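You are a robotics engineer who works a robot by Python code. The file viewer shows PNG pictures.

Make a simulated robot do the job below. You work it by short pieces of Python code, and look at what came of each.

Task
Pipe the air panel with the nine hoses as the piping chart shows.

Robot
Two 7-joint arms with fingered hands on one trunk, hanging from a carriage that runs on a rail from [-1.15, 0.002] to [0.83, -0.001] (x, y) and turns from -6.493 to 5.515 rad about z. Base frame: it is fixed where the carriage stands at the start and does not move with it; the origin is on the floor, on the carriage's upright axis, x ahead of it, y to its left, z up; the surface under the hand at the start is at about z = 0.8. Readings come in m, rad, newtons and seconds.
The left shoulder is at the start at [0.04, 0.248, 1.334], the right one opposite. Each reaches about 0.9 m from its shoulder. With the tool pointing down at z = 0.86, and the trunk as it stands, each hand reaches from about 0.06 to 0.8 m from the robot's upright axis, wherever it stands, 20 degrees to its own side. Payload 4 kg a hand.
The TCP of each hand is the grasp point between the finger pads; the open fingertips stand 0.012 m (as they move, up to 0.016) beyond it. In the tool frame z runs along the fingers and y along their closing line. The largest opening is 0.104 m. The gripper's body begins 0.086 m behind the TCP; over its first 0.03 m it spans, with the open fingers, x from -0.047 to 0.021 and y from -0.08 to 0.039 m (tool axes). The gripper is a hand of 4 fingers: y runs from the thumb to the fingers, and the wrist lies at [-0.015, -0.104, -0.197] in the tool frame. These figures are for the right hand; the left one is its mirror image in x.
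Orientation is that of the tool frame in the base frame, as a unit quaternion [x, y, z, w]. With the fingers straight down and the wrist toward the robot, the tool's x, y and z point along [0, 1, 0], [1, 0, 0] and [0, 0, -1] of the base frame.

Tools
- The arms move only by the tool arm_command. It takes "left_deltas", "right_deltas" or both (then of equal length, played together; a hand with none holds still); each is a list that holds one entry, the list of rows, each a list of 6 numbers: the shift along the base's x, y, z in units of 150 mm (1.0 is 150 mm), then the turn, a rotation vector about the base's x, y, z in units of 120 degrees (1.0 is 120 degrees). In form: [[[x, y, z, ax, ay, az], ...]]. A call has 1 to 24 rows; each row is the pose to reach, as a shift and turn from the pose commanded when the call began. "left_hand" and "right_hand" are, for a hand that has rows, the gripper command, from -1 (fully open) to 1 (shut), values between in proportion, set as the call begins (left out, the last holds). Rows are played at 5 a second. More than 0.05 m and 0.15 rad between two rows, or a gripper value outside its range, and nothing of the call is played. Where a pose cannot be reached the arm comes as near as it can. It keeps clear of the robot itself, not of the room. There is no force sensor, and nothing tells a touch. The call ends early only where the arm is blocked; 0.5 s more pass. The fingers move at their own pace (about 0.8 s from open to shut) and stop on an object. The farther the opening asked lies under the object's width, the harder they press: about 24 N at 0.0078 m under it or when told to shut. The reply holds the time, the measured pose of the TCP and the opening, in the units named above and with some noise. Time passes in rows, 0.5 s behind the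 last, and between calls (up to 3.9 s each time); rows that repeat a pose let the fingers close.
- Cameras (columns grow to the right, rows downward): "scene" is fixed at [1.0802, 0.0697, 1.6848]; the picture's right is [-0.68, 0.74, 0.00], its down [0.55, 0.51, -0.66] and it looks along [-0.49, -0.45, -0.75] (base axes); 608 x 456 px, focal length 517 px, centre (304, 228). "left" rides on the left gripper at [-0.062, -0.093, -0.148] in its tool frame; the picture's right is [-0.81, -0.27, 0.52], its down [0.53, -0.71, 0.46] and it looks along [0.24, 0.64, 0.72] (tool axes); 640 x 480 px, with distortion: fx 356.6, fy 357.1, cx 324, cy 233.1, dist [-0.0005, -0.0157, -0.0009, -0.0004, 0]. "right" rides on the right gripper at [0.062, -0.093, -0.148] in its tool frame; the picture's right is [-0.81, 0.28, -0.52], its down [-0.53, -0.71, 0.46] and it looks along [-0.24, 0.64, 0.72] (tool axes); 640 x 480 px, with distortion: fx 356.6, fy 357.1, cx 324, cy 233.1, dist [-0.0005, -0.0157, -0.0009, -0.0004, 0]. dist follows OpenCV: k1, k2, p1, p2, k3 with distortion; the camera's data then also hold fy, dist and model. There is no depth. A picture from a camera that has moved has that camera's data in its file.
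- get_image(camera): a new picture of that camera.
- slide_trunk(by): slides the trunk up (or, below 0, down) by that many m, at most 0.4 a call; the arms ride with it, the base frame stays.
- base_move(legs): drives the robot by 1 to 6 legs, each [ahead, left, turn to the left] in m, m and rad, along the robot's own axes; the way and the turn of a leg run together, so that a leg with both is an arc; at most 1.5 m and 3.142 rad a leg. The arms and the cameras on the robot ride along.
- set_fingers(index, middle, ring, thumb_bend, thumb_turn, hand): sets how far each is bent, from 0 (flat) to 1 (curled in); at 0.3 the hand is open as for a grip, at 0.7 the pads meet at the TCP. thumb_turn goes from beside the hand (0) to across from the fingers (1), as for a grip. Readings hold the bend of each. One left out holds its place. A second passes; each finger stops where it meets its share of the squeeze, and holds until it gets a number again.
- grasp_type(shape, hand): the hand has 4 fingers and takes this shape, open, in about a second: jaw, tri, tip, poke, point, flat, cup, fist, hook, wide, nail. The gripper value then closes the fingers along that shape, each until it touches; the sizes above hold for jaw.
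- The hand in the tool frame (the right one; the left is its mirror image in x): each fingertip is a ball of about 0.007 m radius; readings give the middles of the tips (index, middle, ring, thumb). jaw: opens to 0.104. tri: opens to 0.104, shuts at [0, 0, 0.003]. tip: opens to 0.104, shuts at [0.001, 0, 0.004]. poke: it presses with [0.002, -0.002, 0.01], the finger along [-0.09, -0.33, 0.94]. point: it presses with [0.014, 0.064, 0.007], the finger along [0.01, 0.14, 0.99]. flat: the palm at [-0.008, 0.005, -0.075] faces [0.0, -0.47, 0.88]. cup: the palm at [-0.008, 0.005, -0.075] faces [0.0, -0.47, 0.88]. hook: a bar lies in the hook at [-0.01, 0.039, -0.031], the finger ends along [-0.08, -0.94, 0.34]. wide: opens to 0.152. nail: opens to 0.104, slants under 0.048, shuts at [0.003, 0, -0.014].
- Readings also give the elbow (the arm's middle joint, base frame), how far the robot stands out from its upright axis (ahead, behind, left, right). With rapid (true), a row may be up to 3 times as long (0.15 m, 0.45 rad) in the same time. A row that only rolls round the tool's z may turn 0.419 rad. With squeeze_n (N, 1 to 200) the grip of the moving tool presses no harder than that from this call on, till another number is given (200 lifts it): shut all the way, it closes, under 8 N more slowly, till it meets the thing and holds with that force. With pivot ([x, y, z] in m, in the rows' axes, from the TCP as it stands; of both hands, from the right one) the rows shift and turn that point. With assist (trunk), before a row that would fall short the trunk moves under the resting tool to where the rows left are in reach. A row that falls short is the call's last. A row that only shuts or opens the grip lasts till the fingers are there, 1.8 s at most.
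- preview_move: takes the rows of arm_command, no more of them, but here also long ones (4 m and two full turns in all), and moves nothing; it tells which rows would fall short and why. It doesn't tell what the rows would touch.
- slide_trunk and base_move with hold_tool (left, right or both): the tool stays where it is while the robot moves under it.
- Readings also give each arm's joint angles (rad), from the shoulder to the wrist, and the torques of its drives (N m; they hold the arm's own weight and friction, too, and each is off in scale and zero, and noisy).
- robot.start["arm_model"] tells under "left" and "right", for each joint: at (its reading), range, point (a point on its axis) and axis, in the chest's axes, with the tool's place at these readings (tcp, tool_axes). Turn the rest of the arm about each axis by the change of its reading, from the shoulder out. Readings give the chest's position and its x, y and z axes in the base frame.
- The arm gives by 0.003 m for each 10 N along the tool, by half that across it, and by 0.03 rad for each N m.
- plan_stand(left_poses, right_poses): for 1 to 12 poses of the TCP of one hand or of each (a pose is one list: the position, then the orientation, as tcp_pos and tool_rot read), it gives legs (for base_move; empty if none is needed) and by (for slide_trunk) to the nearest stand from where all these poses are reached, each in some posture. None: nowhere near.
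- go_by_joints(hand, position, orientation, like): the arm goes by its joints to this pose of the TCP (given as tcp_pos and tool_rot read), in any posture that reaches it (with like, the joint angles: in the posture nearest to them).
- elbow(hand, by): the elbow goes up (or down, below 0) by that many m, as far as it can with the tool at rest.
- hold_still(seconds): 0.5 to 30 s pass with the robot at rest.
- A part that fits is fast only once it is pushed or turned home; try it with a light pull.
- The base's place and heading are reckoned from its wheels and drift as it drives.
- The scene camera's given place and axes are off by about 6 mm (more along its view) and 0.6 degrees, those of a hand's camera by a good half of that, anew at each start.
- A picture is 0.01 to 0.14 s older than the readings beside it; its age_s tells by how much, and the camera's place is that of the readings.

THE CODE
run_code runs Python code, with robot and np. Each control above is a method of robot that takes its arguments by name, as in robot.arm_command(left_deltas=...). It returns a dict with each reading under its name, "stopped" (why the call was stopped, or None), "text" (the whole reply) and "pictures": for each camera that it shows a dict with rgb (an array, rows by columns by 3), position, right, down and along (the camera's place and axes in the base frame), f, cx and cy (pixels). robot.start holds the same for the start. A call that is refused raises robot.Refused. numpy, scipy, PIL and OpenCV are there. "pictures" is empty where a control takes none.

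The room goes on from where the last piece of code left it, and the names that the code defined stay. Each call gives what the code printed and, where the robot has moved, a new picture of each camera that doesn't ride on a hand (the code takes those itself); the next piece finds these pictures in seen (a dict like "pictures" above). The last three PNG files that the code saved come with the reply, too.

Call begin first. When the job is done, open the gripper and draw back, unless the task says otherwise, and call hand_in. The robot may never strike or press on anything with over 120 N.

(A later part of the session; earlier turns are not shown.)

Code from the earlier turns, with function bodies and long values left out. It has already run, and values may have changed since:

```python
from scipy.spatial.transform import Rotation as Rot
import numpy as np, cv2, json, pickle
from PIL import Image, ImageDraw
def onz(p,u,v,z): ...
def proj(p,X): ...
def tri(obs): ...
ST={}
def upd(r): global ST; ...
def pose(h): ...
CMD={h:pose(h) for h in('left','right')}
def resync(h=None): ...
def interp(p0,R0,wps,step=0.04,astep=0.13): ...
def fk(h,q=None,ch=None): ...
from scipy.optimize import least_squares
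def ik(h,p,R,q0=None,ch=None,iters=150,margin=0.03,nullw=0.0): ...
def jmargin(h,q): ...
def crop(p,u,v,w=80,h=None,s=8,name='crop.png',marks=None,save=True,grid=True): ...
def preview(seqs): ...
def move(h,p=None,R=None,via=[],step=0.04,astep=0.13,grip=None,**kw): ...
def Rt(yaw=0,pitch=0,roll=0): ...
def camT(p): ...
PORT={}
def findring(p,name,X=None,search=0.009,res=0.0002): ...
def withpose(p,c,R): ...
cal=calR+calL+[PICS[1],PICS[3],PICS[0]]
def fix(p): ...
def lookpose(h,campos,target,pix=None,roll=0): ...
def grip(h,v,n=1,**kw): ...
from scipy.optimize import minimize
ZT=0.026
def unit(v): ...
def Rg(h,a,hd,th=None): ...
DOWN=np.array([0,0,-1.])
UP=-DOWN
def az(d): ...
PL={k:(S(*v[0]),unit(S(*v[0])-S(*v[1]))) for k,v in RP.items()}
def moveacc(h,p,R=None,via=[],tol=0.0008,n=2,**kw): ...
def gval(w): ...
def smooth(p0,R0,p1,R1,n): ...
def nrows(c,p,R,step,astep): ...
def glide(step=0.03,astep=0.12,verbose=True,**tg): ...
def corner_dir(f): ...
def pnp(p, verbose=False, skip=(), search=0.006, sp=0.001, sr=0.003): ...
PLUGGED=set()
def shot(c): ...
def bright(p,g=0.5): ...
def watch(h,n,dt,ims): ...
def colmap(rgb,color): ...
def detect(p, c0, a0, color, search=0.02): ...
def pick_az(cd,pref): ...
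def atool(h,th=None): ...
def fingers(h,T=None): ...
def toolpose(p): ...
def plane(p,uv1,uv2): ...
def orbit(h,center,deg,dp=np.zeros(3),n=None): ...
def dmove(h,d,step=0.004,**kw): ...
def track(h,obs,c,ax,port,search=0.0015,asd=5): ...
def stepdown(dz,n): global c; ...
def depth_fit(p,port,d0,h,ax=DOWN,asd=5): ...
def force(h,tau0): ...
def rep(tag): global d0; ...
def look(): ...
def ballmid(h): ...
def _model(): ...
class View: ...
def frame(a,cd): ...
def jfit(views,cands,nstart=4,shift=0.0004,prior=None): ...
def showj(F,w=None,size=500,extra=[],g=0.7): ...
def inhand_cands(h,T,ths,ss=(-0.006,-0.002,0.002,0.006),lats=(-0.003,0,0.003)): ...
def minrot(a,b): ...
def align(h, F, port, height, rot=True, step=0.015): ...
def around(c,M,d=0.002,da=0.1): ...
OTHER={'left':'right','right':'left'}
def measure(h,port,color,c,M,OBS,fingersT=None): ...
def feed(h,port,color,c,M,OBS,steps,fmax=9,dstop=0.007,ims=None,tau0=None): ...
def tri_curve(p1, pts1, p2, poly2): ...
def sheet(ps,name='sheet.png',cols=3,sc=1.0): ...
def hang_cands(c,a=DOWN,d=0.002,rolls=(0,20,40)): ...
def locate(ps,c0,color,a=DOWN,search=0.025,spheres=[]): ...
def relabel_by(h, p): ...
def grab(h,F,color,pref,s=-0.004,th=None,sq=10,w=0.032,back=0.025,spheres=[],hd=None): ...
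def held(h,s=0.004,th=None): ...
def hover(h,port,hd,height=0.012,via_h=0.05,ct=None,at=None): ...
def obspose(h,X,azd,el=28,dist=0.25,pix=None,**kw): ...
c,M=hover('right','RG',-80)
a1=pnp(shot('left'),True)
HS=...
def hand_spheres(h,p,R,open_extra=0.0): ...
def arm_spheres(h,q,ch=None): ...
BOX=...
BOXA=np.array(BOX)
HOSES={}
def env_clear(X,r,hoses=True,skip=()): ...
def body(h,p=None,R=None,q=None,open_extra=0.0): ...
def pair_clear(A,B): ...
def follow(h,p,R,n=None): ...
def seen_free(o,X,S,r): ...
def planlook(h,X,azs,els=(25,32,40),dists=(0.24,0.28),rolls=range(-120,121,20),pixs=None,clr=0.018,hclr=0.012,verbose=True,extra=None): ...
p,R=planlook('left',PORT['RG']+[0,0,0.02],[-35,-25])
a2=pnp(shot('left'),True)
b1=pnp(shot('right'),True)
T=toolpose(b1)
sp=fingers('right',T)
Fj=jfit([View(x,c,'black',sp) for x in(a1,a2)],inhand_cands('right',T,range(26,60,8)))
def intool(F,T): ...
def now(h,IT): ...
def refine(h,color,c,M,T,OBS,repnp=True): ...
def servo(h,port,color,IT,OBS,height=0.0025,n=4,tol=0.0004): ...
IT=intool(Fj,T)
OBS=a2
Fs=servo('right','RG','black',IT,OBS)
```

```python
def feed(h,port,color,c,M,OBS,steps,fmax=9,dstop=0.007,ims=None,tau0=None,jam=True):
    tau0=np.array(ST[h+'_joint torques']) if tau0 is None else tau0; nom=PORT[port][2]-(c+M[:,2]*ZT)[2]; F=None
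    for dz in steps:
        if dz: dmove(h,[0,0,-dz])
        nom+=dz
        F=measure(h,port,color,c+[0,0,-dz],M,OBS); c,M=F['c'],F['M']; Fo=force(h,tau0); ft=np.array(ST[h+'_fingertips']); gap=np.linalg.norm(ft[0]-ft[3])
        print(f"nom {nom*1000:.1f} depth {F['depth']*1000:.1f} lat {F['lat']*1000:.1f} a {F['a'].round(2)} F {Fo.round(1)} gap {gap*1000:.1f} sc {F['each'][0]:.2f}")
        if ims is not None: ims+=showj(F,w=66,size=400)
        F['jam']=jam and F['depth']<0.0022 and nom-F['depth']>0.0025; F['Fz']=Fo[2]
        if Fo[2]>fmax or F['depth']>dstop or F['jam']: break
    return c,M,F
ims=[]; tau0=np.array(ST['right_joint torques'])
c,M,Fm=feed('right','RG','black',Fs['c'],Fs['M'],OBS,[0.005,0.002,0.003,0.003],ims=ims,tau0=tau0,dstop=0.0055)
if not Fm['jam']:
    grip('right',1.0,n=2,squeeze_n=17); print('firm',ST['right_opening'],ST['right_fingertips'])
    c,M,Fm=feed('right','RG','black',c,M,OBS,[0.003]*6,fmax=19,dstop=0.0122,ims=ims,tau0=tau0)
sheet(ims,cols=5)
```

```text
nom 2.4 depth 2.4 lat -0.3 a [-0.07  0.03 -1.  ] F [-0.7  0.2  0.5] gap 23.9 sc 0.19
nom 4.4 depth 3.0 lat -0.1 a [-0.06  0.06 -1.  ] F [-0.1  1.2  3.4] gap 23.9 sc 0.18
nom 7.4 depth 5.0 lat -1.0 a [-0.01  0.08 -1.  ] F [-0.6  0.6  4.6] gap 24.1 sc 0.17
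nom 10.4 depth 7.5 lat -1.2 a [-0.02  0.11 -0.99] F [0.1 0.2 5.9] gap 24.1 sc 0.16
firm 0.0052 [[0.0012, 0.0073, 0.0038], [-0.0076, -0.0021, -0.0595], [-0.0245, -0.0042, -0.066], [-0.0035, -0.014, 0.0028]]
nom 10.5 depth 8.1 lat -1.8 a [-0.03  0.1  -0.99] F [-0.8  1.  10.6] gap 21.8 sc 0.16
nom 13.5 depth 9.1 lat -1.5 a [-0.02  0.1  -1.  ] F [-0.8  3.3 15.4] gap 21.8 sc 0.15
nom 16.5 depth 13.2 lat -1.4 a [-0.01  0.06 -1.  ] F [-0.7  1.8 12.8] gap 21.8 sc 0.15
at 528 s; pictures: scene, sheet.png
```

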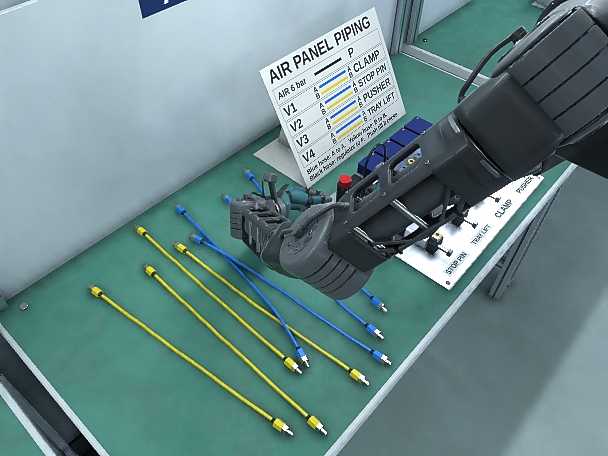

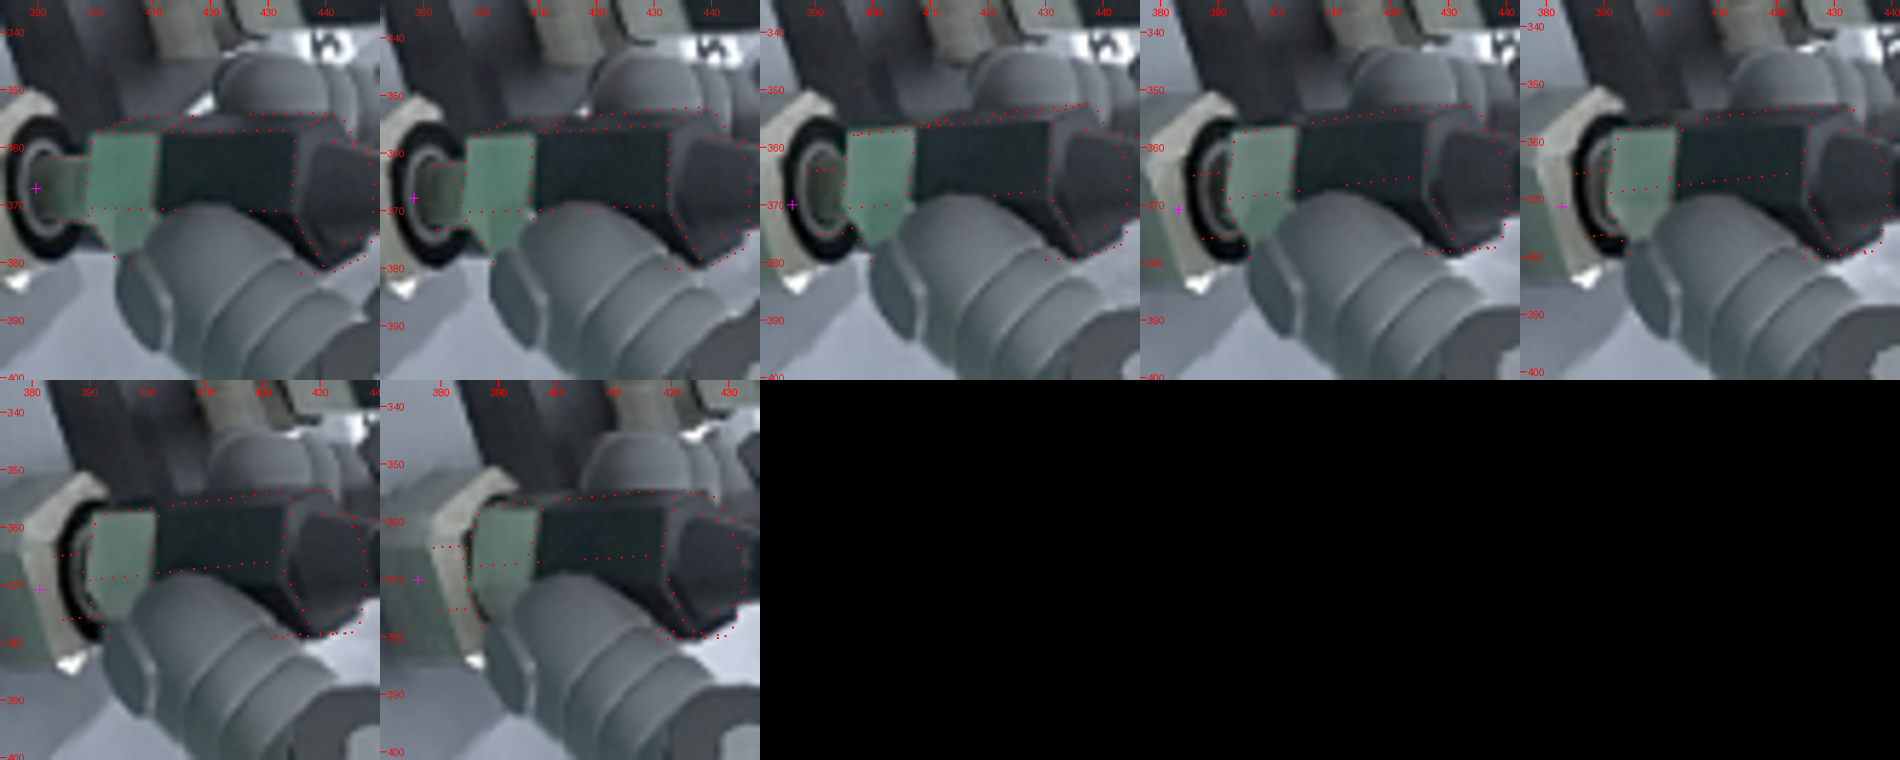

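```python
def pulltest(h,port,color,c,M,OBS,tau0,ims):
    grip(h,1.0,n=1,squeeze_n=9)
    for k in range(5):
        dmove(h,[0,0,0.003]); Fo=force(h,tau0)
        if Fo[2]<-5: break
    F=measure(h,port,color,c,M,OBS); print('pull',Fo.round(1),'depth',round(F['depth']*1000,1)); ims+=showj(F,w=66,size=400)
    return F['depth']>0.0105
def release(h,back=0.06,w=0.026):
    grip(h,gval(w),n=2)
    glide(**{h:(CMD[h][0]+CMD[h][1].apply([0,0,-back]),None)},step=0.015,verbose=False)
ims=[]
ok=pulltest('right','RG','black',c,M,OBS,tau0,ims); print(ok)
PLUGGED.add('RG'); release('right')
glide(right=(CMD['right'][0]+[-0.08,0.02,0.05],None),verbose=False)
sheet(ims+[shot('left'),shot('right')])
```

```text
pull [ 0.9 -1.2 -9.5] depth 13.3
True
at 536 s; pictures: scene, sheet.png
```

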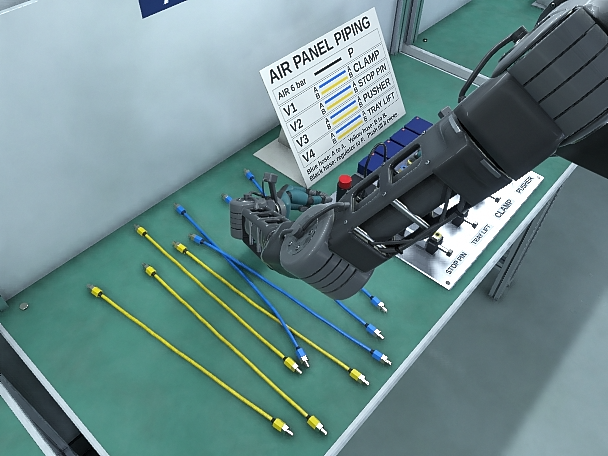

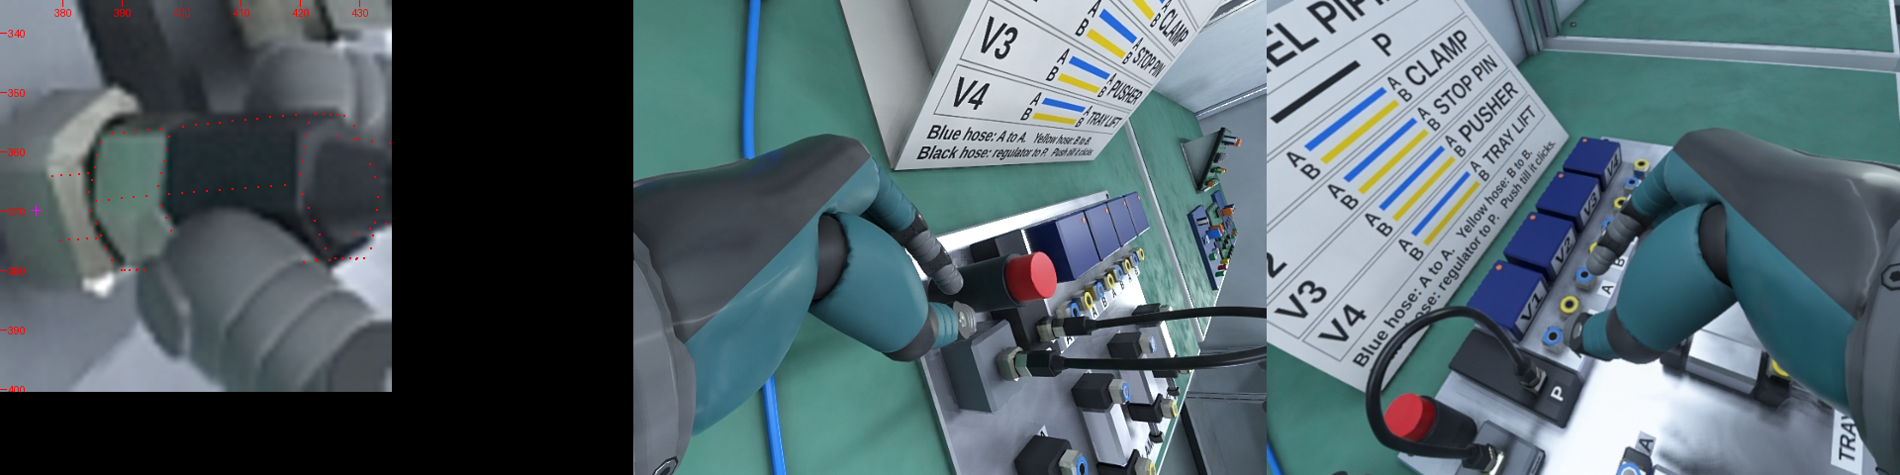

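```python
def arch(P0,P1,L=0.44,n=16,EI=1.2e-3,w=0.25):
    A=P0+[0,0,0.034]; B=P1+[0,0,0.034]; d=np.linalg.norm((B-A)[:2]); u=unit(np.r_[(B-A)[:2],0]); l=L/n
    def pts(t): return np.vstack([[0,0],np.cumsum(l*np.c_[np.cos(t),np.sin(t)],0)])
    def E(t): return (EI/2/l*(np.sum(np.diff(t)**2)+2*(t[0]-np.pi/2)**2+2*(t[-1]+np.pi/2)**2)+w*l*pts(t)[:,1].sum())*100
    r=minimize(E,np.linspace(np.pi/2,-np.pi/2,n),constraints={'type':'eq','fun':lambda t:(pts(t)[-1]-[d,B[2]-A[2]])*10},method='SLSQP')
    Q=pts(r.x); s=np.linspace(0,n,n*3+1); Q=np.c_[np.interp(s,range(n+1),Q[:,0]),np.interp(s,range(n+1),Q[:,1])]
    H=A+np.outer(Q[:,0],u)+np.outer(Q[:,1],UP)
    return H
def plugpts(P): return np.array([P+[0.005*np.cos(t),0.005*np.sin(t),z] for t in np.arange(0,6.2,1.05) for z in(0.008,0.022)])
LINK={}
for v,cn in(('V1','C'),('V2','S'),('V3','P'),('V4','T')):
    for k in'AB': LINK[v+k]=cn+k
ARCH={k:np.vstack([arch(PORT[k],PORT[v]),plugpts(PORT[k]),plugpts(PORT[v])]) for k,v in LINK.items()}
ARCH['K']=np.vstack([arch(PORT['PP'],PORT['RG'],0.275),plugpts(PORT['PP']),plugpts(PORT['RG'])])
for k in ARCH: print(k,ARCH[k][:,2].max().round(3),end='; ')
HOSES={'K':ARCH['K']}
KEYS=list(LINK)
OPTS=[(h,a_,th) for h,rng in(('right',range(-120,41,10)),('left',range(140,301,10))) for a_ in rng for th in(30,42,55)]
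def inspose(h,port,a_,th,height=-0.012):
    R=Rg(h,DOWN,az(a_),th); ct,at=held(h,0.004,th); return PORT[port]+[0,0,height+ZT]-R.apply(ct),R
CL={}
for port in list(LINK)+list(LINK.values()):
    rows=[]
    for h,a_,th in OPTS:
        p,R=inspose(h,port,a_,th); X,r=hand_spheres(h,p,R,0.004)
        d,_=env_clear(X,r,False); keep=np.ones(len(X),bool); keep[[0,13]]=False
        row=[d[keep].min()]
        for k in KEYS+['K']:
            D=np.linalg.norm(X[:,None]-ARCH[k][None],axis=2)-r[:,None]-0.0035
            hgt=ARCH[k][:,2]-0.888
            # a hose gives way more easily the higher it is
            row.append((D+np.clip(hgt,0,1)[None]*0.15).min())
        rows.append(row)
    CL[port]=np.array(rows)
def bestopt(port,done,hand=None):
    C=CL[port]; m=C[:,[1+KEYS.index(k) for k in done]+[9]].min(1); sc=np.minimum(m,0.02)-3*np.maximum(0,0.003-C[:,0])
    pref=np.array([abs(o[1]-(-35 if o[0]=='right' else 215))*3e-5+abs(o[2]-42)*1e-4+(1 if hand and o[0]!=hand else 0) for o in OPTS])
    i=np.argmax(sc-pref); return sc[i],OPTS[i]
import itertools,functools
for hand in(None,'right'):
    @functools.lru_cache(None)
    def dp(done):
        if len(done)==8: return 0,()
        best=(9,)
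        for k in KEYS:
            if k in done: continue
            s1,o1=bestopt(k,done,hand); s2,o2=bestopt(LINK[k],done,hand); c_=(0.02-s1)**2+(0.02-s2)**2
            t,seq=dp(tuple(sorted(done+(k,))))
            if c_+t<best[0]: best=(c_+t,((k,round(s1*1000),o1,LINK[k],round(s2*1000),o2),)+seq)
        return best
    t,seq=dp(()); print('\n',hand,t); [print(s) for s in seq]
print('natural order')
for i,k in enumerate(KEYS): print(k,[(round(s*1000),o) for s,o in(bestopt(k,KEYS[:i],'right'),bestopt(LINK[k],KEYS[:i],'right'),bestopt(LINK[k],KEYS[:i],'left'))])
```

```text
V1A 1.062; V1B 1.054; V2A 1.066; V2B 1.045; V3A 1.065; V3B 1.056; V4A 1.062; V4B 1.04; K 1.006; 
 None 0.0007846495401536277
('V1A', 15, ('right', -40, 42), 'CA', 20, ('right', -40, 42))
('V1B', 11, ('right', -40, 42), 'CB', 20, ('right', -40, 42))
('V2A', 12, ('right', -40, 30), 'SA', 20, ('right', -40, 42))
('V2B', 8, ('right', -50, 30), 'SB', 20, ('right', -40, 42))
('V3A', 12, ('right', 10, 30), 'PA', 20, ('right', -40, 42))
('V3B', 9, ('right', -40, 42), 'PB', 20, ('right', -40, 42))
('V4A', 9, ('right', -50, 30), 'TA', 20, ('right', -40, 42))
('V4B', 7, ('right', 0, 42), 'TB', 20, ('right', -40, 42))

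 right 0.0007846495401536277
('V1A', 15, ('right', -40, 42), 'CA', 20, ('right', -40, 42))
('V1B', 11, ('right', -40, 42), 'CB', 20, ('right', -40, 42))
('V2A', 12, ('right', -40, 30), 'SA', 20, ('right', -40, 42))
('V2B', 8, ('right', -50, 30), 'SB', 20, ('right', -40, 42))
('V3A', 12, ('right', 10, 30), 'PA', 20, ('right', -40, 42))
('V3B', 9, ('right', -40, 42), 'PB', 20, ('right', -40, 42))
('V4A', 9, ('right', -50, 30), 'TA', 20, ('right', -40, 42))
('V4B', 7, ('right', 0, 42), 'TB', 20, ('right', -40, 42))
natural order
V1A [(15, ('right', -40, 42)), (20, ('right', -40, 42)), (20, ('left', 210, 42))]
V1B [(11, ('right', -40, 42)), (20, ('right', -40, 42)), (20, ('left', 210, 42))]
V2A [(12, ('right', -40, 30)), (20, ('right', -40, 42)), (20, ('left', 210, 42))]
V2B [(8, ('right', -50, 30)), (20, ('right', -40, 42)), (20, ('left', 210, 42))]
V3A [(12, ('right', 10, 30)), (20, ('right', -40, 42)), (20, ('left', 220, 42))]
V3B [(9, ('right', -40, 42)), (20, ('right', -40, 42)), (20, ('left', 220, 42))]
V4A [(9, ('right', -50, 30)), (20, ('right', -40, 42)), (20, ('left', 220, 42))]
V4B [(7, ('right', 0, 42)), (20, ('right', -40, 42)), (20, ('left', 220, 42))]
at 536 s; pictures: none, as the robot has not moved
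```

```python
_PL=set(PLUGGED); PLUGGED=set()
CAL=[pnp(fix(p)) for p in cal]; PLUGGED=_PL
def ortho(p,z,x0=0.43,x1=-0.04,y0=-0.49,y1=-0.11,res=0.0005):
    xs=np.arange(x0,x1,-res); ys=np.arange(y0,y1,res); gx,gy=np.meshgrid(xs,ys)
    uv=proj(p,np.c_[gx.ravel(),gy.ravel(),np.full(gx.size,z)]).astype(np.float32).reshape(*gx.shape,2)
    im=Image.fromarray(cv2.remap(p['rgb'],uv[...,0],uv[...,1],cv2.INTER_CUBIC)); d=ImageDraw.Draw(im)
    for x in np.arange(0,0.43,0.05): d.line([((x0-x)/res,0),((x0-x)/res,8)],fill='red'); d.text(((x0-x)/res,9),f'{x:.2f}',fill='red')
    for y in np.arange(-0.45,-0.11,0.05): d.line([(0,(y-y0)/res),(8,(y-y0)/res)],fill='red'); d.text((10,(y-y0)/res-5),f'{y:.2f}',fill='red')
    return im
sheet([ortho(CAL[4],0.806),ortho(CAL[6],0.806),ortho(CAL[5],0.842),ortho(CAL[8],0.875)],cols=2)
```

```text
at 536 s; pictures: sheet.png
```

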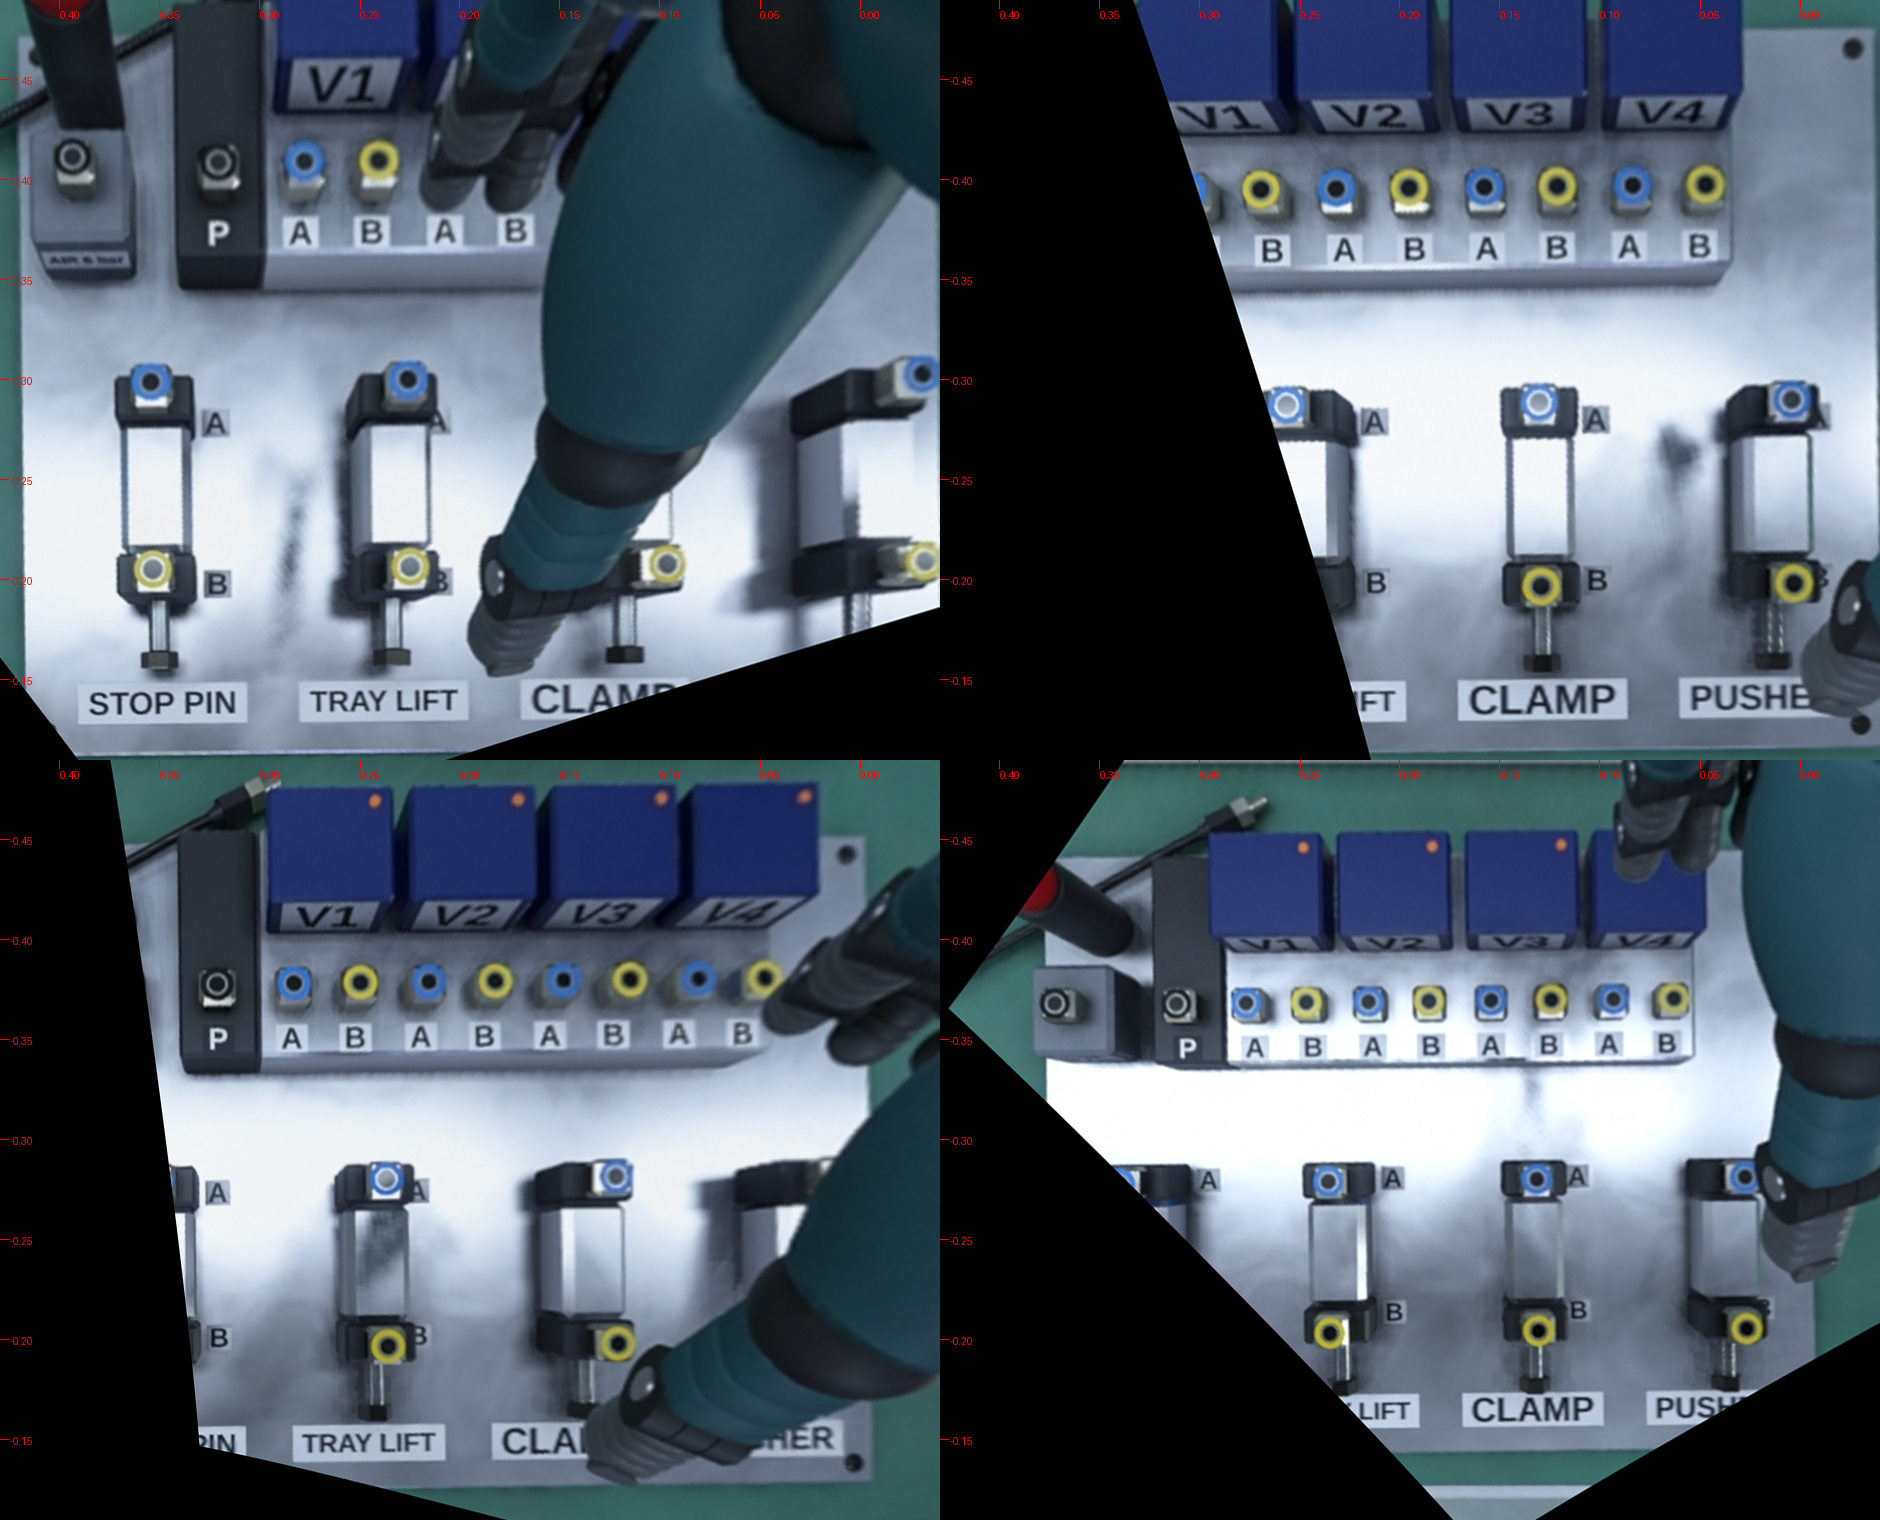

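```python
EX,EY,EZ=np.eye(3)
LM0={}
for k in KEYS: LM0['m'+k]=(PORT[k]*[1,1,0]+[0,0.0225,0.840],EX,EY,0.006,0.006)
LM0['mP']=(np.array([0.321,-0.3505,0.843]),EX,EY,0.008,0.008)
for n in 'STCP':
    for k in 'AB': LM0['c'+n+k]=(PORT[n+k]*[1,1,0]+[-0.028,0,0.806],EX,EY,0.006,0.006)
    x=PORT[n+'B'][0]; y=PORT[n+'B'][1]+0.059
    for j,dx in enumerate((0.022,-0.022)): LM0[f'n{n}{j}']=(np.array([x+dx,y,0.806]),EX,EY,0.016,0.008)
for i in range(4):
    LM0[f'led{i}']=(np.array([0.2485-0.065*i,-0.4465-0.0007*i,0.876]),EX,EY,0.0052,0.0052)
    LM0[f'v{i}']=(np.array([0.2685-0.065*i,-0.4015-0.0007*i,0.858]),EX,EZ,0.016,0.010)
for j,(x,y) in enumerate([(-0.0265,-0.466),(-0.030,-0.128),(0.410,-0.123),(0.413,-0.461)]): LM0[f's{j}']=(np.array([x,y,0.807]),EX,EY,0.008,0.008)
def patch(p,X,e1,e2,h1,h2,res=0.0003):
    g1=np.arange(-int(h1/res),int(h1/res)+1)*res; g2=np.arange(-int(h2/res),int(h2/res)+1)*res
    P=X+g1[None,:,None]*e1+g2[:,None,None]*e2
    uv=proj(p,P.reshape(-1,3)).astype(np.float32).reshape(len(g2),len(g1),2)
    if 'gray' not in p: p['gray']=(p['rgb'].astype(np.float32)@np.array([.6,.4,0],np.float32))
    return cv2.remap(p['gray'],uv[...,0],uv[...,1],cv2.INTER_CUBIC),uv
def lmview(p,L):
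    X,e1,e2,h1,h2=L[:5]; d=p['position']-X; n=np.cross(e1,e2); n*=np.sign(n@[0,1,1]); dist=np.linalg.norm(d)
    if np.dot(-d,p['along'])<0.08: return 0
    uv=proj(p,X)
    if not(14<uv[0]<626 and 14<uv[1]<466): return 0
    cs=n@d/dist
    return 0 if cs<0.3 else cs/dist
def lmfind(p,L,search=0.004,res=0.0003):
    if lmview(p,L)<1.2: return None
    X,e1,e2,h1,h2,T=L; ns=int(search/res)
    im,_=patch(p,X,e1,e2,(int(h1/res)+ns+.5)*res,(int(h2/res)+ns+.5)*res)
    C=cv2.matchTemplate(im,T,cv2.TM_CCOEFF_NORMED); j,i=np.unravel_index(C.argmax(),C.shape)
    if not(0<i<C.shape[1]-1 and 0<j<C.shape[0]-1): return None
    di=0.5*(C[j,i-1]-C[j,i+1])/(C[j,i-1]-2*C[j,i]+C[j,i+1]); dj=0.5*(C[j-1,i]-C[j+1,i])/(C[j-1,i]-2*C[j,i]+C[j+1,i])
    return proj(p,X+e1*(i+di-ns)*res+e2*(j+dj-ns)*res),float(C.max())
def handmask(p,X):
    h=p['cam']; T=toolpose(p); S,r=hand_spheres(h,*T,0.045); S2,r2=hand_spheres(h,*T,0.02); k=np.r_[np.arange(23)]
    return min(seen_free(p['position'],X,S[k],r[k]),seen_free(p['position'],X,S2[k],r2[k]))>0.008
LM={}; tiles=[]
for name,L in LM0.items():
    views=sorted([p for p in CAL if lmview(p,L)>1.2 and handmask(p,L[0])],key=lambda p:-lmview(p,L))
    best=None
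    for ref in views[:4]:
        X=L[0]
        for it in range(2):
            T=cv2.GaussianBlur(patch(ref,X,*L[1:])[0],(0,0),1.0); LL=(X,*L[1:],T); ob=[]
            for p in views:
                f=lmfind(p,LL,0.005)
                if f and f[1]>0.86: ob.append((p,*f[0]))
            if len(ob)<3: break
            X,e=tri(ob); e=np.linalg.norm(e,axis=1); ob=[o for o,ee in zip(ob,e) if ee<max(0.5,2.5*np.median(e))]
            if len(ob)<3: break
            X,e=tri(ob)
        else:
            rms=np.sqrt(np.mean(np.square(e))); T=cv2.GaussianBlur(patch(ref,X,*L[1:])[0],(0,0),1.0)
            if T.std()>12 and (best is None or len(ob)-10*rms>best[0]): best=(len(ob)-10*rms,len(ob),rms,(X,*L[1:],T))
    if best and best[2]<0.3:
        LM[name]=best[3]; im=Image.fromarray(np.clip(best[3][5][:,::-1],0,255).astype(np.uint8)).convert('RGB'); tiles.append(im)
    print(name,None if not best else (best[1],round(best[2],2),((best[3][0]-L[0])*1000).round(1)),end=' | ')
sheet(tiles,cols=13)
```

```text
mV1A (17, np.float64(0.06), array([-0.1,  0.1,  0.3])) | mV1B (17, np.float64(0.04), array([0. , 0.2, 0.3])) | mV2A (15, np.float64(0.05), array([0. , 0.1, 0.2])) | mV2B (15, np.float64(0.03), array([0. , 0.2, 0.2])) | mV3A (16, np.float64(0.05), array([ 0. , -0.1,  0.1])) | mV3B (14, np.float64(0.04), array([ 0. , -0.1,  0. ])) | mV4A (12, np.float64(0.05), array([-0.,  0., -0.])) | mV4B (9, np.float64(0.06), array([-0.1, -0. , -0. ])) | mP (14, np.float64(0.04), array([ 1.3, -1.2, -2.6])) | cSA (13, np.float64(0.08), array([-0.2,  0.4,  2.5])) | cSB (12, np.float64(0.05), array([-0.1,  0.3,  2.4])) | nS0 (7, np.float64(0.11), array([-0.3, -0.6,  2.4])) | nS1 (8, np.float64(0.11), array([-0.1, -0.4,  2.4])) | cTA (13, np.float64(0.08), array([-0.9,  0.6,  2.4])) | cTB (12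, np.float64(0.08), array([-0.2,  0.2,  2.4])) | nT0 (10, np.float64(0.09), array([-0.4, -0.1,  2.3])) | nT1 (10, np.float64(0.1), array([ 0.6, -0.7,  2.2])) | cCA (7, np.float64(0.07), array([0.4, 0.1, 2.2])) | cCB (7, np.float64(0.07), array([ 0. , -0.2,  2.1])) | nC0 (11, np.float64(0.08), array([-0.1, -0.4,  2.2])) | nC1 (8, np.float64(0.08), array([-0.4,  0.2,  2.1])) | cPA None | cPB None | nP0 (6, np.float64(0.06), array([-0.1,  0.1,  2. ])) | nP1 None | led0 (16, np.float64(0.06), array([-0.3, -1.4, -3.4])) | v0 (11, np.float64(0.03), array([-0.4, -1.5, -1.7])) | led1 (13, np.float64(0.08), array([ 0.2, -1.7, -3.5])) | v1 (9, np.float64(0.0), array([ 0. , -1.6, -2.1])) | led2 (11, np.float64(0.06), array([-0.5, -1.5, -3.6])) | v2 (7, np.float64(0.0), array([ 0.2, -1.6, -2.1])) | led3 (7, np.float64(0.07), array([-1.3, -2.2, -4. ])) | v3 (4, np.float64(0.0), array([-0.3, -1.6, -2. ])) | s0 (4, np.float64(0.07), array([ 0.1, -0.1,  0.3])) | s1 None | s2 (3, np.float64(0.08), array([ 0.1, -0.1,  0.8])) | s3 None |
at 536 s; pictures: sheet.png
```

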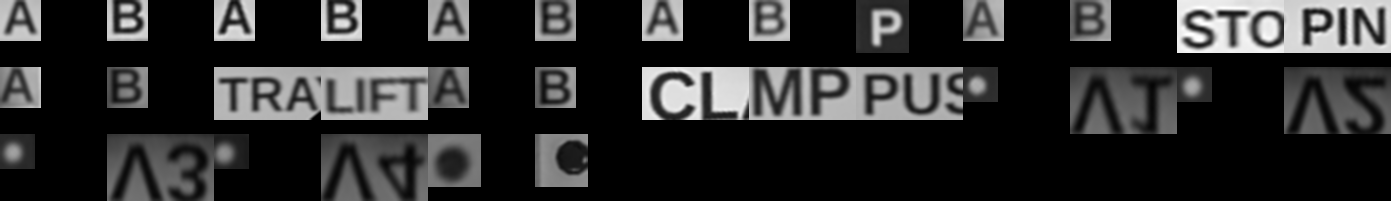

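```python
def panel_obs(p,search=0.005):
    ob=[]
    for n in PORT:
        if n in PLUGGED: continue
        if np.dot(unit(p['position']-PORT[n]),UP)<0.25: continue
        f=findring(p,n,search=search)
        if f and f[1]>0.82: ob.append((PORT[n],f[0]))
    for n,L in LM.items():
        f=lmfind(p,L,search)
        if f and f[1]>0.85: ob.append((L[0],f[0]))
    return np.array([o[0] for o in ob]),np.array([o[1] for o in ob])
def pnp(p,verbose=False,search=0.005,sp=0.001,sr=0.003):
    X,U=panel_obs(p,search); q=dict(p); q['nring']=len(X)
    if len(X)<1: return q
    c,R=camT(p)
    def mk(x): return withpose(p,c+x[:3]*1e-3,Rot.from_rotvec(x[3:]*1e-3)*R)
    for it in range(2):
        def rs(x): return np.r_[((np.atleast_2d(proj(mk(x),X))-U)/0.15).ravel(),x[:3]/(sp*1e3),x[3:]/(sr*1e3)]
        s=least_squares(rs,np.zeros(6),loss='soft_l1',f_scale=2); e=np.linalg.norm(s.fun[:-6].reshape(-1,2),axis=1)*.15
        if (e>0.7).any() and (e<=0.7).sum()>=2: X,U=X[e<=0.7],U[e<=0.7]
        else: break
    q=mk(s.x); q['nring']=len(X); q['dpose']=s.x; q['ob']=(X,U)
    if verbose: print('pnp',len(X),'d',s.x.round(1),'rms',round(np.sqrt(np.mean(e**2)),2))
    return q
def shift_map(d,yaw=0.0,ctr=np.array([0.2,-0.3,0])):
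    global BOXA
    Rz=Rot.from_euler('z',yaw); tf=lambda X: Rz.apply(X-ctr)+ctr+d
    for n in PORT: PORT[n]=tf(PORT[n])
    for n,L in LM.items(): LM[n]=(tf(L[0]),Rz.apply(L[1]),Rz.apply(L[2]),*L[3:])
    for D in(HOSES,ARCH):
        for n in D: D[n]=tf(D[n])
    BOXA=BOXA+np.array(d)
def relocalize(ps):
    for search in(0.013,0.004):
        O=[(p,*panel_obs(p,search)) for p in ps]; O=[o for o in O if len(o[1])]
        ctr=np.array([0.2,-0.3,0])
        def rs(x): return np.r_[np.concatenate([((np.atleast_2d(proj(p,Rot.from_euler('z',x[2]*1e-3).apply(X-ctr)+ctr+[x[0]*1e-3,x[1]*1e-3,0]))-U)/1.0).ravel() for p,X,U in O]),x[2]/5]
        s=least_squares(rs,np.zeros(3),loss='soft_l1'); shift_map(np.r_[s.x[:2]*1e-3,0],s.x[2]*1e-3)
        print('reloc',sum(len(o[1]) for o in O),s.x.round(1),'rms',np.sqrt(np.mean(s.fun**2)).round(2))
def safe(h,p,R,clr=0.012,hclr=0.0,skip=(),oe=0.0,verbose=False):
    path=follow(h,np.array(p,float),R)
    if path is None: return False,'ik'
    B=body(OTHER[h]); m=[9,9,9]
    for pp,RR,q in path:
        A=body(h,pp,RR,q,oe); d,dh=env_clear(*A,skip=skip); m=np.minimum(m,[d.min(),dh.min(),pair_clear(A,B)])
    return (m[0]>clr and m[1]>hclr and m[2]>0.01),m.round(3)
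def sglide(h,p,R=None,clr=0.012,hclr=0.0,skip=(),**kw):
    R=CMD[h][1] if R is None else R
    ok,m=safe(h,p,R,clr,hclr,skip)
    if not ok: raise RuntimeError(f'unsafe {h} {m}')
    kw.setdefault('verbose',False); glide(**{h:(p,R)},**kw)
sglide('right',[0.12,-0.32,1.08],Rg('right',DOWN,az(-40)))
sglide('left',CMD['left'][0]+[0.04,0,0.08])
sglide('left',[0.56,-0.50,0.97],Rt(-60,0,0))
r=upd(robot.slide_trunk(by=-0.12,hold_tool='both')); print(ST['chest position'])
upd(robot.grasp_type(shape='nail',hand='left')); grip('left',gval(0.018),squeeze_n=5)
sglide('left',[0.53,-0.60,0.90],Rt(-80,0,0),verbose=True)
a1=shot('left'); sheet([a1],sc=1.5)
```

```text
Traceback (most recent call last):
  File "code86", line 53, in <module>
    sglide('right',[0.12,-0.32,1.08],Rg('right',DOWN,az(-40)))
    ~~~~~~^^^^^^^^^^^^^^^^^^^^^^^^^^^^^^^^^^^^^^^^^^^^^^^^^^^^
  File "code86", line 51, in sglide
    if not ok: raise RuntimeError(f'unsafe {h} {m}')
               ^^^^^^^^^^^^^^^^^^^^^^^^^^^^^^^^^^^^^
RuntimeError: unsafe right ik
at 536 s; pictures: none, as the robot has not moved
```

```python
sglide('right',[-0.10,-0.38,1.0],Rg('right',DOWN,az(-40)))
sglide('left',CMD['left'][0]+[0.04,0,0.08])
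sglide('left',[0.56,-0.50,0.97],Rt(-60,0,0))
r=upd(robot.slide_trunk(by=-0.12,hold_tool='both')); print(ST['chest position'])
upd(robot.grasp_type(shape='nail',hand='left')); grip('left',gval(0.018),squeeze_n=5)
sglide('left',[0.53,-0.60,0.90],Rt(-80,0,0),verbose=True)
a1=shot('left'); sheet([a1],sc=1.5)
```

```text
[0.3463, -0.0004, 1.2974]
left [ 0.5305 -0.5984  0.9008] err [0.0005 0.0016 0.0008] aerr [ 0.0031 -0.0026 -0.0032] open 0.0177 q [1.145, 0.686, -1.428, 1.201, -1.239, 0.979, 2.011]
at 554 s; pictures: scene, sheet.png
```

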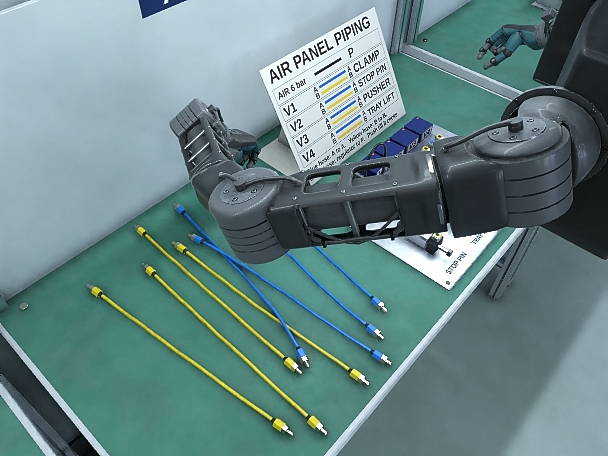

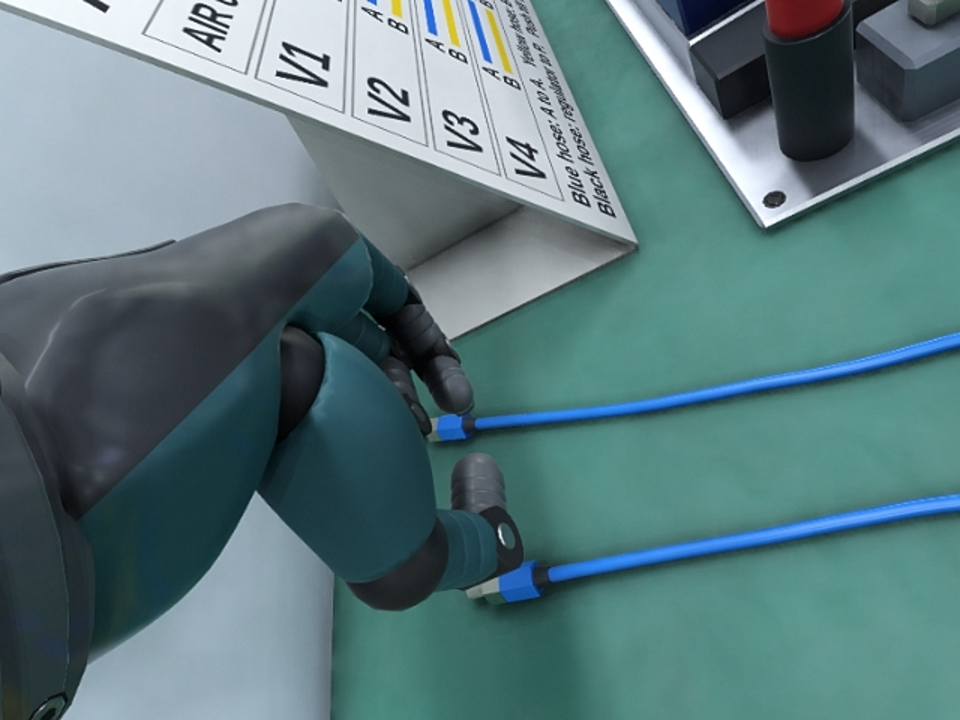

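```python
def trace(p,X0,d0,color,L=0.12,z=0.8037,ds=0.006):
    cm=colmap(p['rgb'],color).astype(np.float32); X=np.r_[X0[:2],z]; d=unit(np.r_[d0[:2],0]); out=[]; t=np.arange(-0.007,0.00701,0.00025)
    for k in range(int(L/ds)):
        X=X+d*ds; n=np.cross(UP,d); P=X+np.outer(t,n); uv=proj(p,P).astype(np.float32)
        w=cv2.remap(cm,uv[None,:,0].copy(),uv[None,:,1].copy(),cv2.INTER_LINEAR)[0]
        if w.sum()>6: X=X+n*(w@t/w.sum())
        out.append(np.r_[X,w.sum()*0.25])
        if len(out)>2: d=unit(0.5*d+0.5*unit(out[-1][:3]-out[-3][:3]))
    return np.array(out)
def tableplug(p,c0,a0,color):
    c1,cs=detect(p,c0,a0,color,0.015); c1=onz(p,*proj(p,c1),0.807); v=View(p,c1,color,fingers(p['cam'],toolpose(p)))
    pr=lambda c,M: 0.01*((c[2]-0.807)/0.001)**2+0.004*(M[2,2]/0.05)**2
    F=jfit([v],[(c1,frame(Rot.from_euler('z',r).apply(a0),np.cross(UP,a0))) for r in(-0.2,-0.1,0,0.1,0.2)],nstart=2,prior=pr); F['cs']=cs; return F
Fp=tableplug(a1,*PL['b1f'],'blue'); print(Fp['c'],Fp['a'],Fp['cs'])
tr=trace(a1,Fp['c']-0.02*Fp['a'],-Fp['a'],'blue'); print(tr[::2])
def nailpose(h,X,d):
    # d: direction of the long part of the hose, which goes to the index side
    R=Rg(h,-unit(np.r_[d[:2],0]),DOWN,90); N=np.array([-0.002 if h=='left' else 0.003,-0.0008,-0.0143])
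    return np.r_[X[:2],0.8065]-R.apply(N),R
i=9; pk,Rk=nailpose('left',tr[i,:3],tr[i+2,:3]-tr[i-2,:3]); print(pk,safe('left',pk+[0,0,0.03],Rk,oe=0.012))
moveacc('left',pk+[0,0,0.018],Rk)
a2=shot('left'); tr2=trace(a2,tr[i-4,:3],tr[i+2,:3]-tr[i-2,:3],'blue',0.08); print(tr2[3:10:2,:2]-tr[i:i+7:2,:2])
sheet([crop(a2,340,290,200,200,3,save=False,marks=proj(a2,tr[:,:3]))])
```

```text
[ 0.4585 -0.6663  0.8071] [-0.2669 -0.9637 -0.0051] 0.7332286238670349
[[ 0.4636 -0.6408  0.8037  7.2958]
 [ 0.4671 -0.6293  0.8037  7.4322]
 [ 0.4708 -0.6179  0.8037  7.4718]
 [ 0.4743 -0.6064  0.8037  6.9757]
 [ 0.478  -0.595   0.8037  7.0462]
 [ 0.4815 -0.5835  0.8037  7.2519]
 [ 0.4847 -0.5719  0.8037  7.0259]
 [ 0.4878 -0.5603  0.8037  7.0084]
 [ 0.4906 -0.5487  0.8037  7.1117]
 [ 0.4928 -0.5369  0.8037  6.9216]]
[ 0.4784 -0.5909  0.7922] (np.False_, array([0.004, 0.194, 0.377]))
left at [ 0.4782 -0.5908  0.8092] err [-0.2  0.1 -1. ] aerr [ 0.  7. -1.] q [ 1.07  0.28 -1.42  0.62 -1.17  1.23  1.38]
[[-0.0006  0.0002]
 [-0.0003  0.0001]
 [-0.0001  0.    ]
 [-0.0001  0.0001]]
at 557 s; pictures: scene, sheet.png
```

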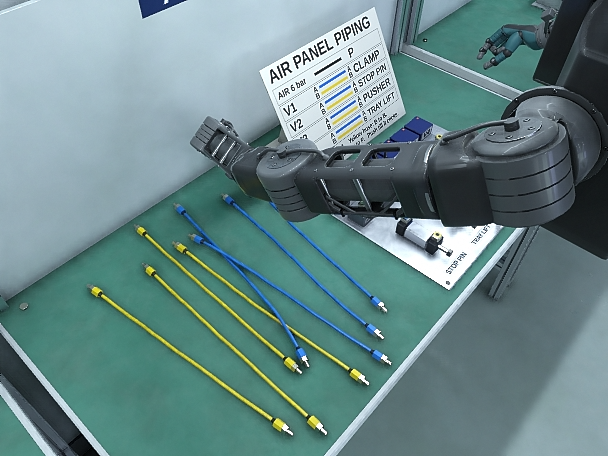

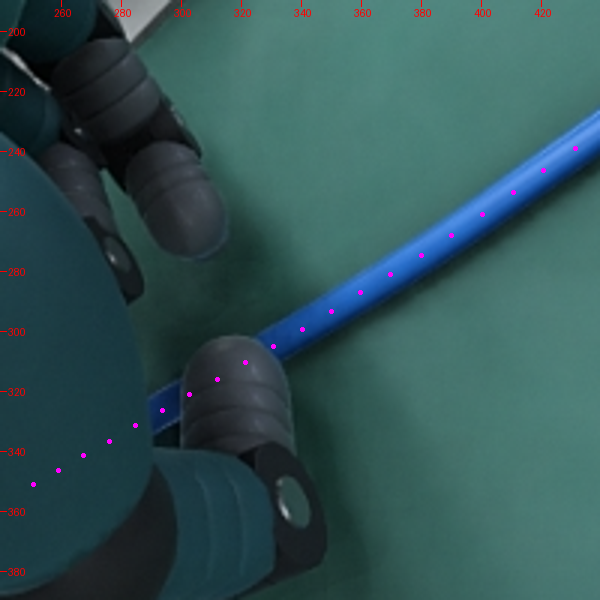

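```python
move('left',pk,Rk,step=0.005); a0=shot('left')
grip('left',1.0,n=3,squeeze_n=5); print(ST['left_opening'],ST['left_fingertips']); a1=shot('left')
move('left',pk+[0,0,0.032],Rk,step=0.008); print(ST['left_opening'],ST['left_fingertips']); a2=shot('left')
upd(robot.hold_still(seconds=3)); print(ST['left_opening'],ST['left_fingertips']); a3=shot('left')
sheet([crop(x,315,285,90,90,5,save=False) for x in(a0,a1,a2,a3)],cols=4)
```

```text
left [ 0.4759 -0.5913  0.7933] err [-0.0025 -0.0004  0.0011] aerr [0.0024 0.0068 0.    ] open 0.0176 q [1.059, 0.23, -1.426, 0.52, -1.147, 1.23, 1.318]
0.0 [[-0.0051, 0.0031, -0.0137], [0.0097, -0.0039, -0.0504], [0.0252, -0.0068, -0.0579], [-0.0031, -0.0128, -0.0154]]
left [ 0.4774 -0.5905  0.8249] err [-0.001   0.0004  0.0007] aerr [-0.002  0.006  0.   ] open 0.0 q [1.093, 0.33, -1.435, 0.712, -1.161, 1.223, 1.429]
0.0 [[-0.0041, 0.004, -0.014], [0.0075, -0.0023, -0.0563], [0.0255, -0.0053, -0.0634], [-0.0012, -0.0122, -0.0149]]
0.0 [[-0.0041, 0.004, -0.014], [0.0075, -0.0023, -0.0563], [0.0255, -0.0053, -0.0634], [-0.0012, -0.0122, -0.0149]]
at 565 s; pictures: scene, sheet.png
```

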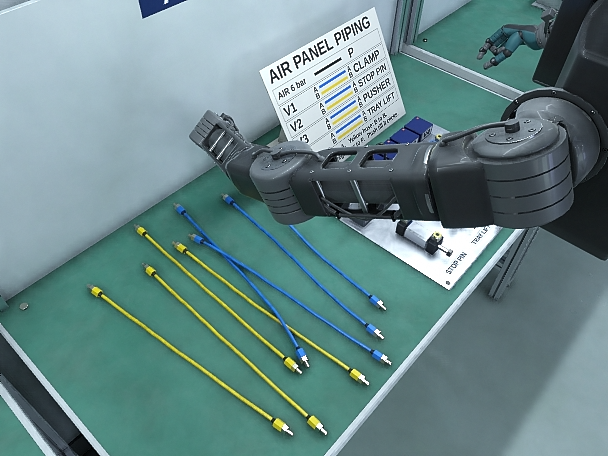

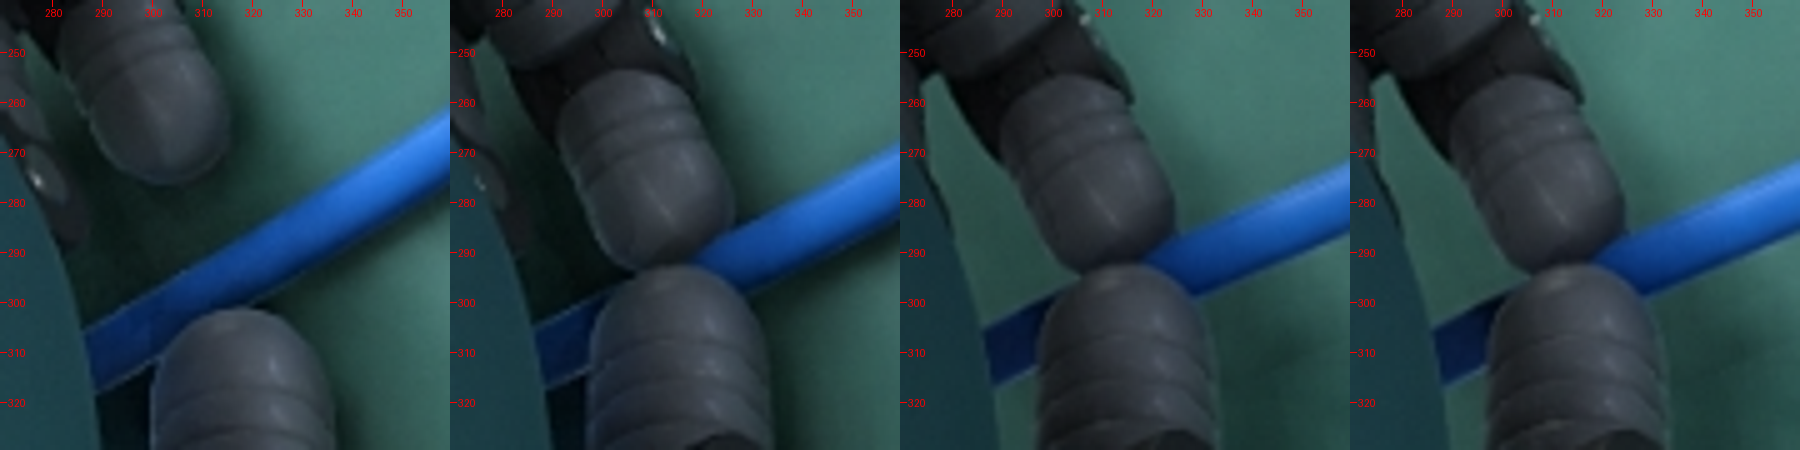

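```python
def gap(h):
    f=np.array(ST[h+'_fingertips']); return round(np.linalg.norm(f[0]-f[3])*1000,1)
def trunk(by):
    upd(robot.slide_trunk(by=by)); resync()
ims=[]
sglide('left',[0.52,-0.50,0.98],Rt(-80,0,0),clr=-0.02,step=0.02); print(gap('left')); ims.append(shot('left'))
trunk(0.30); print(gap('left'),ST['chest position']); ims.append(shot('left'))
sheet(ims)
```

```text
16.5
16.5 [0.3473, 0.0002, 1.5914]
at 573 s; pictures: scene, sheet.png
```

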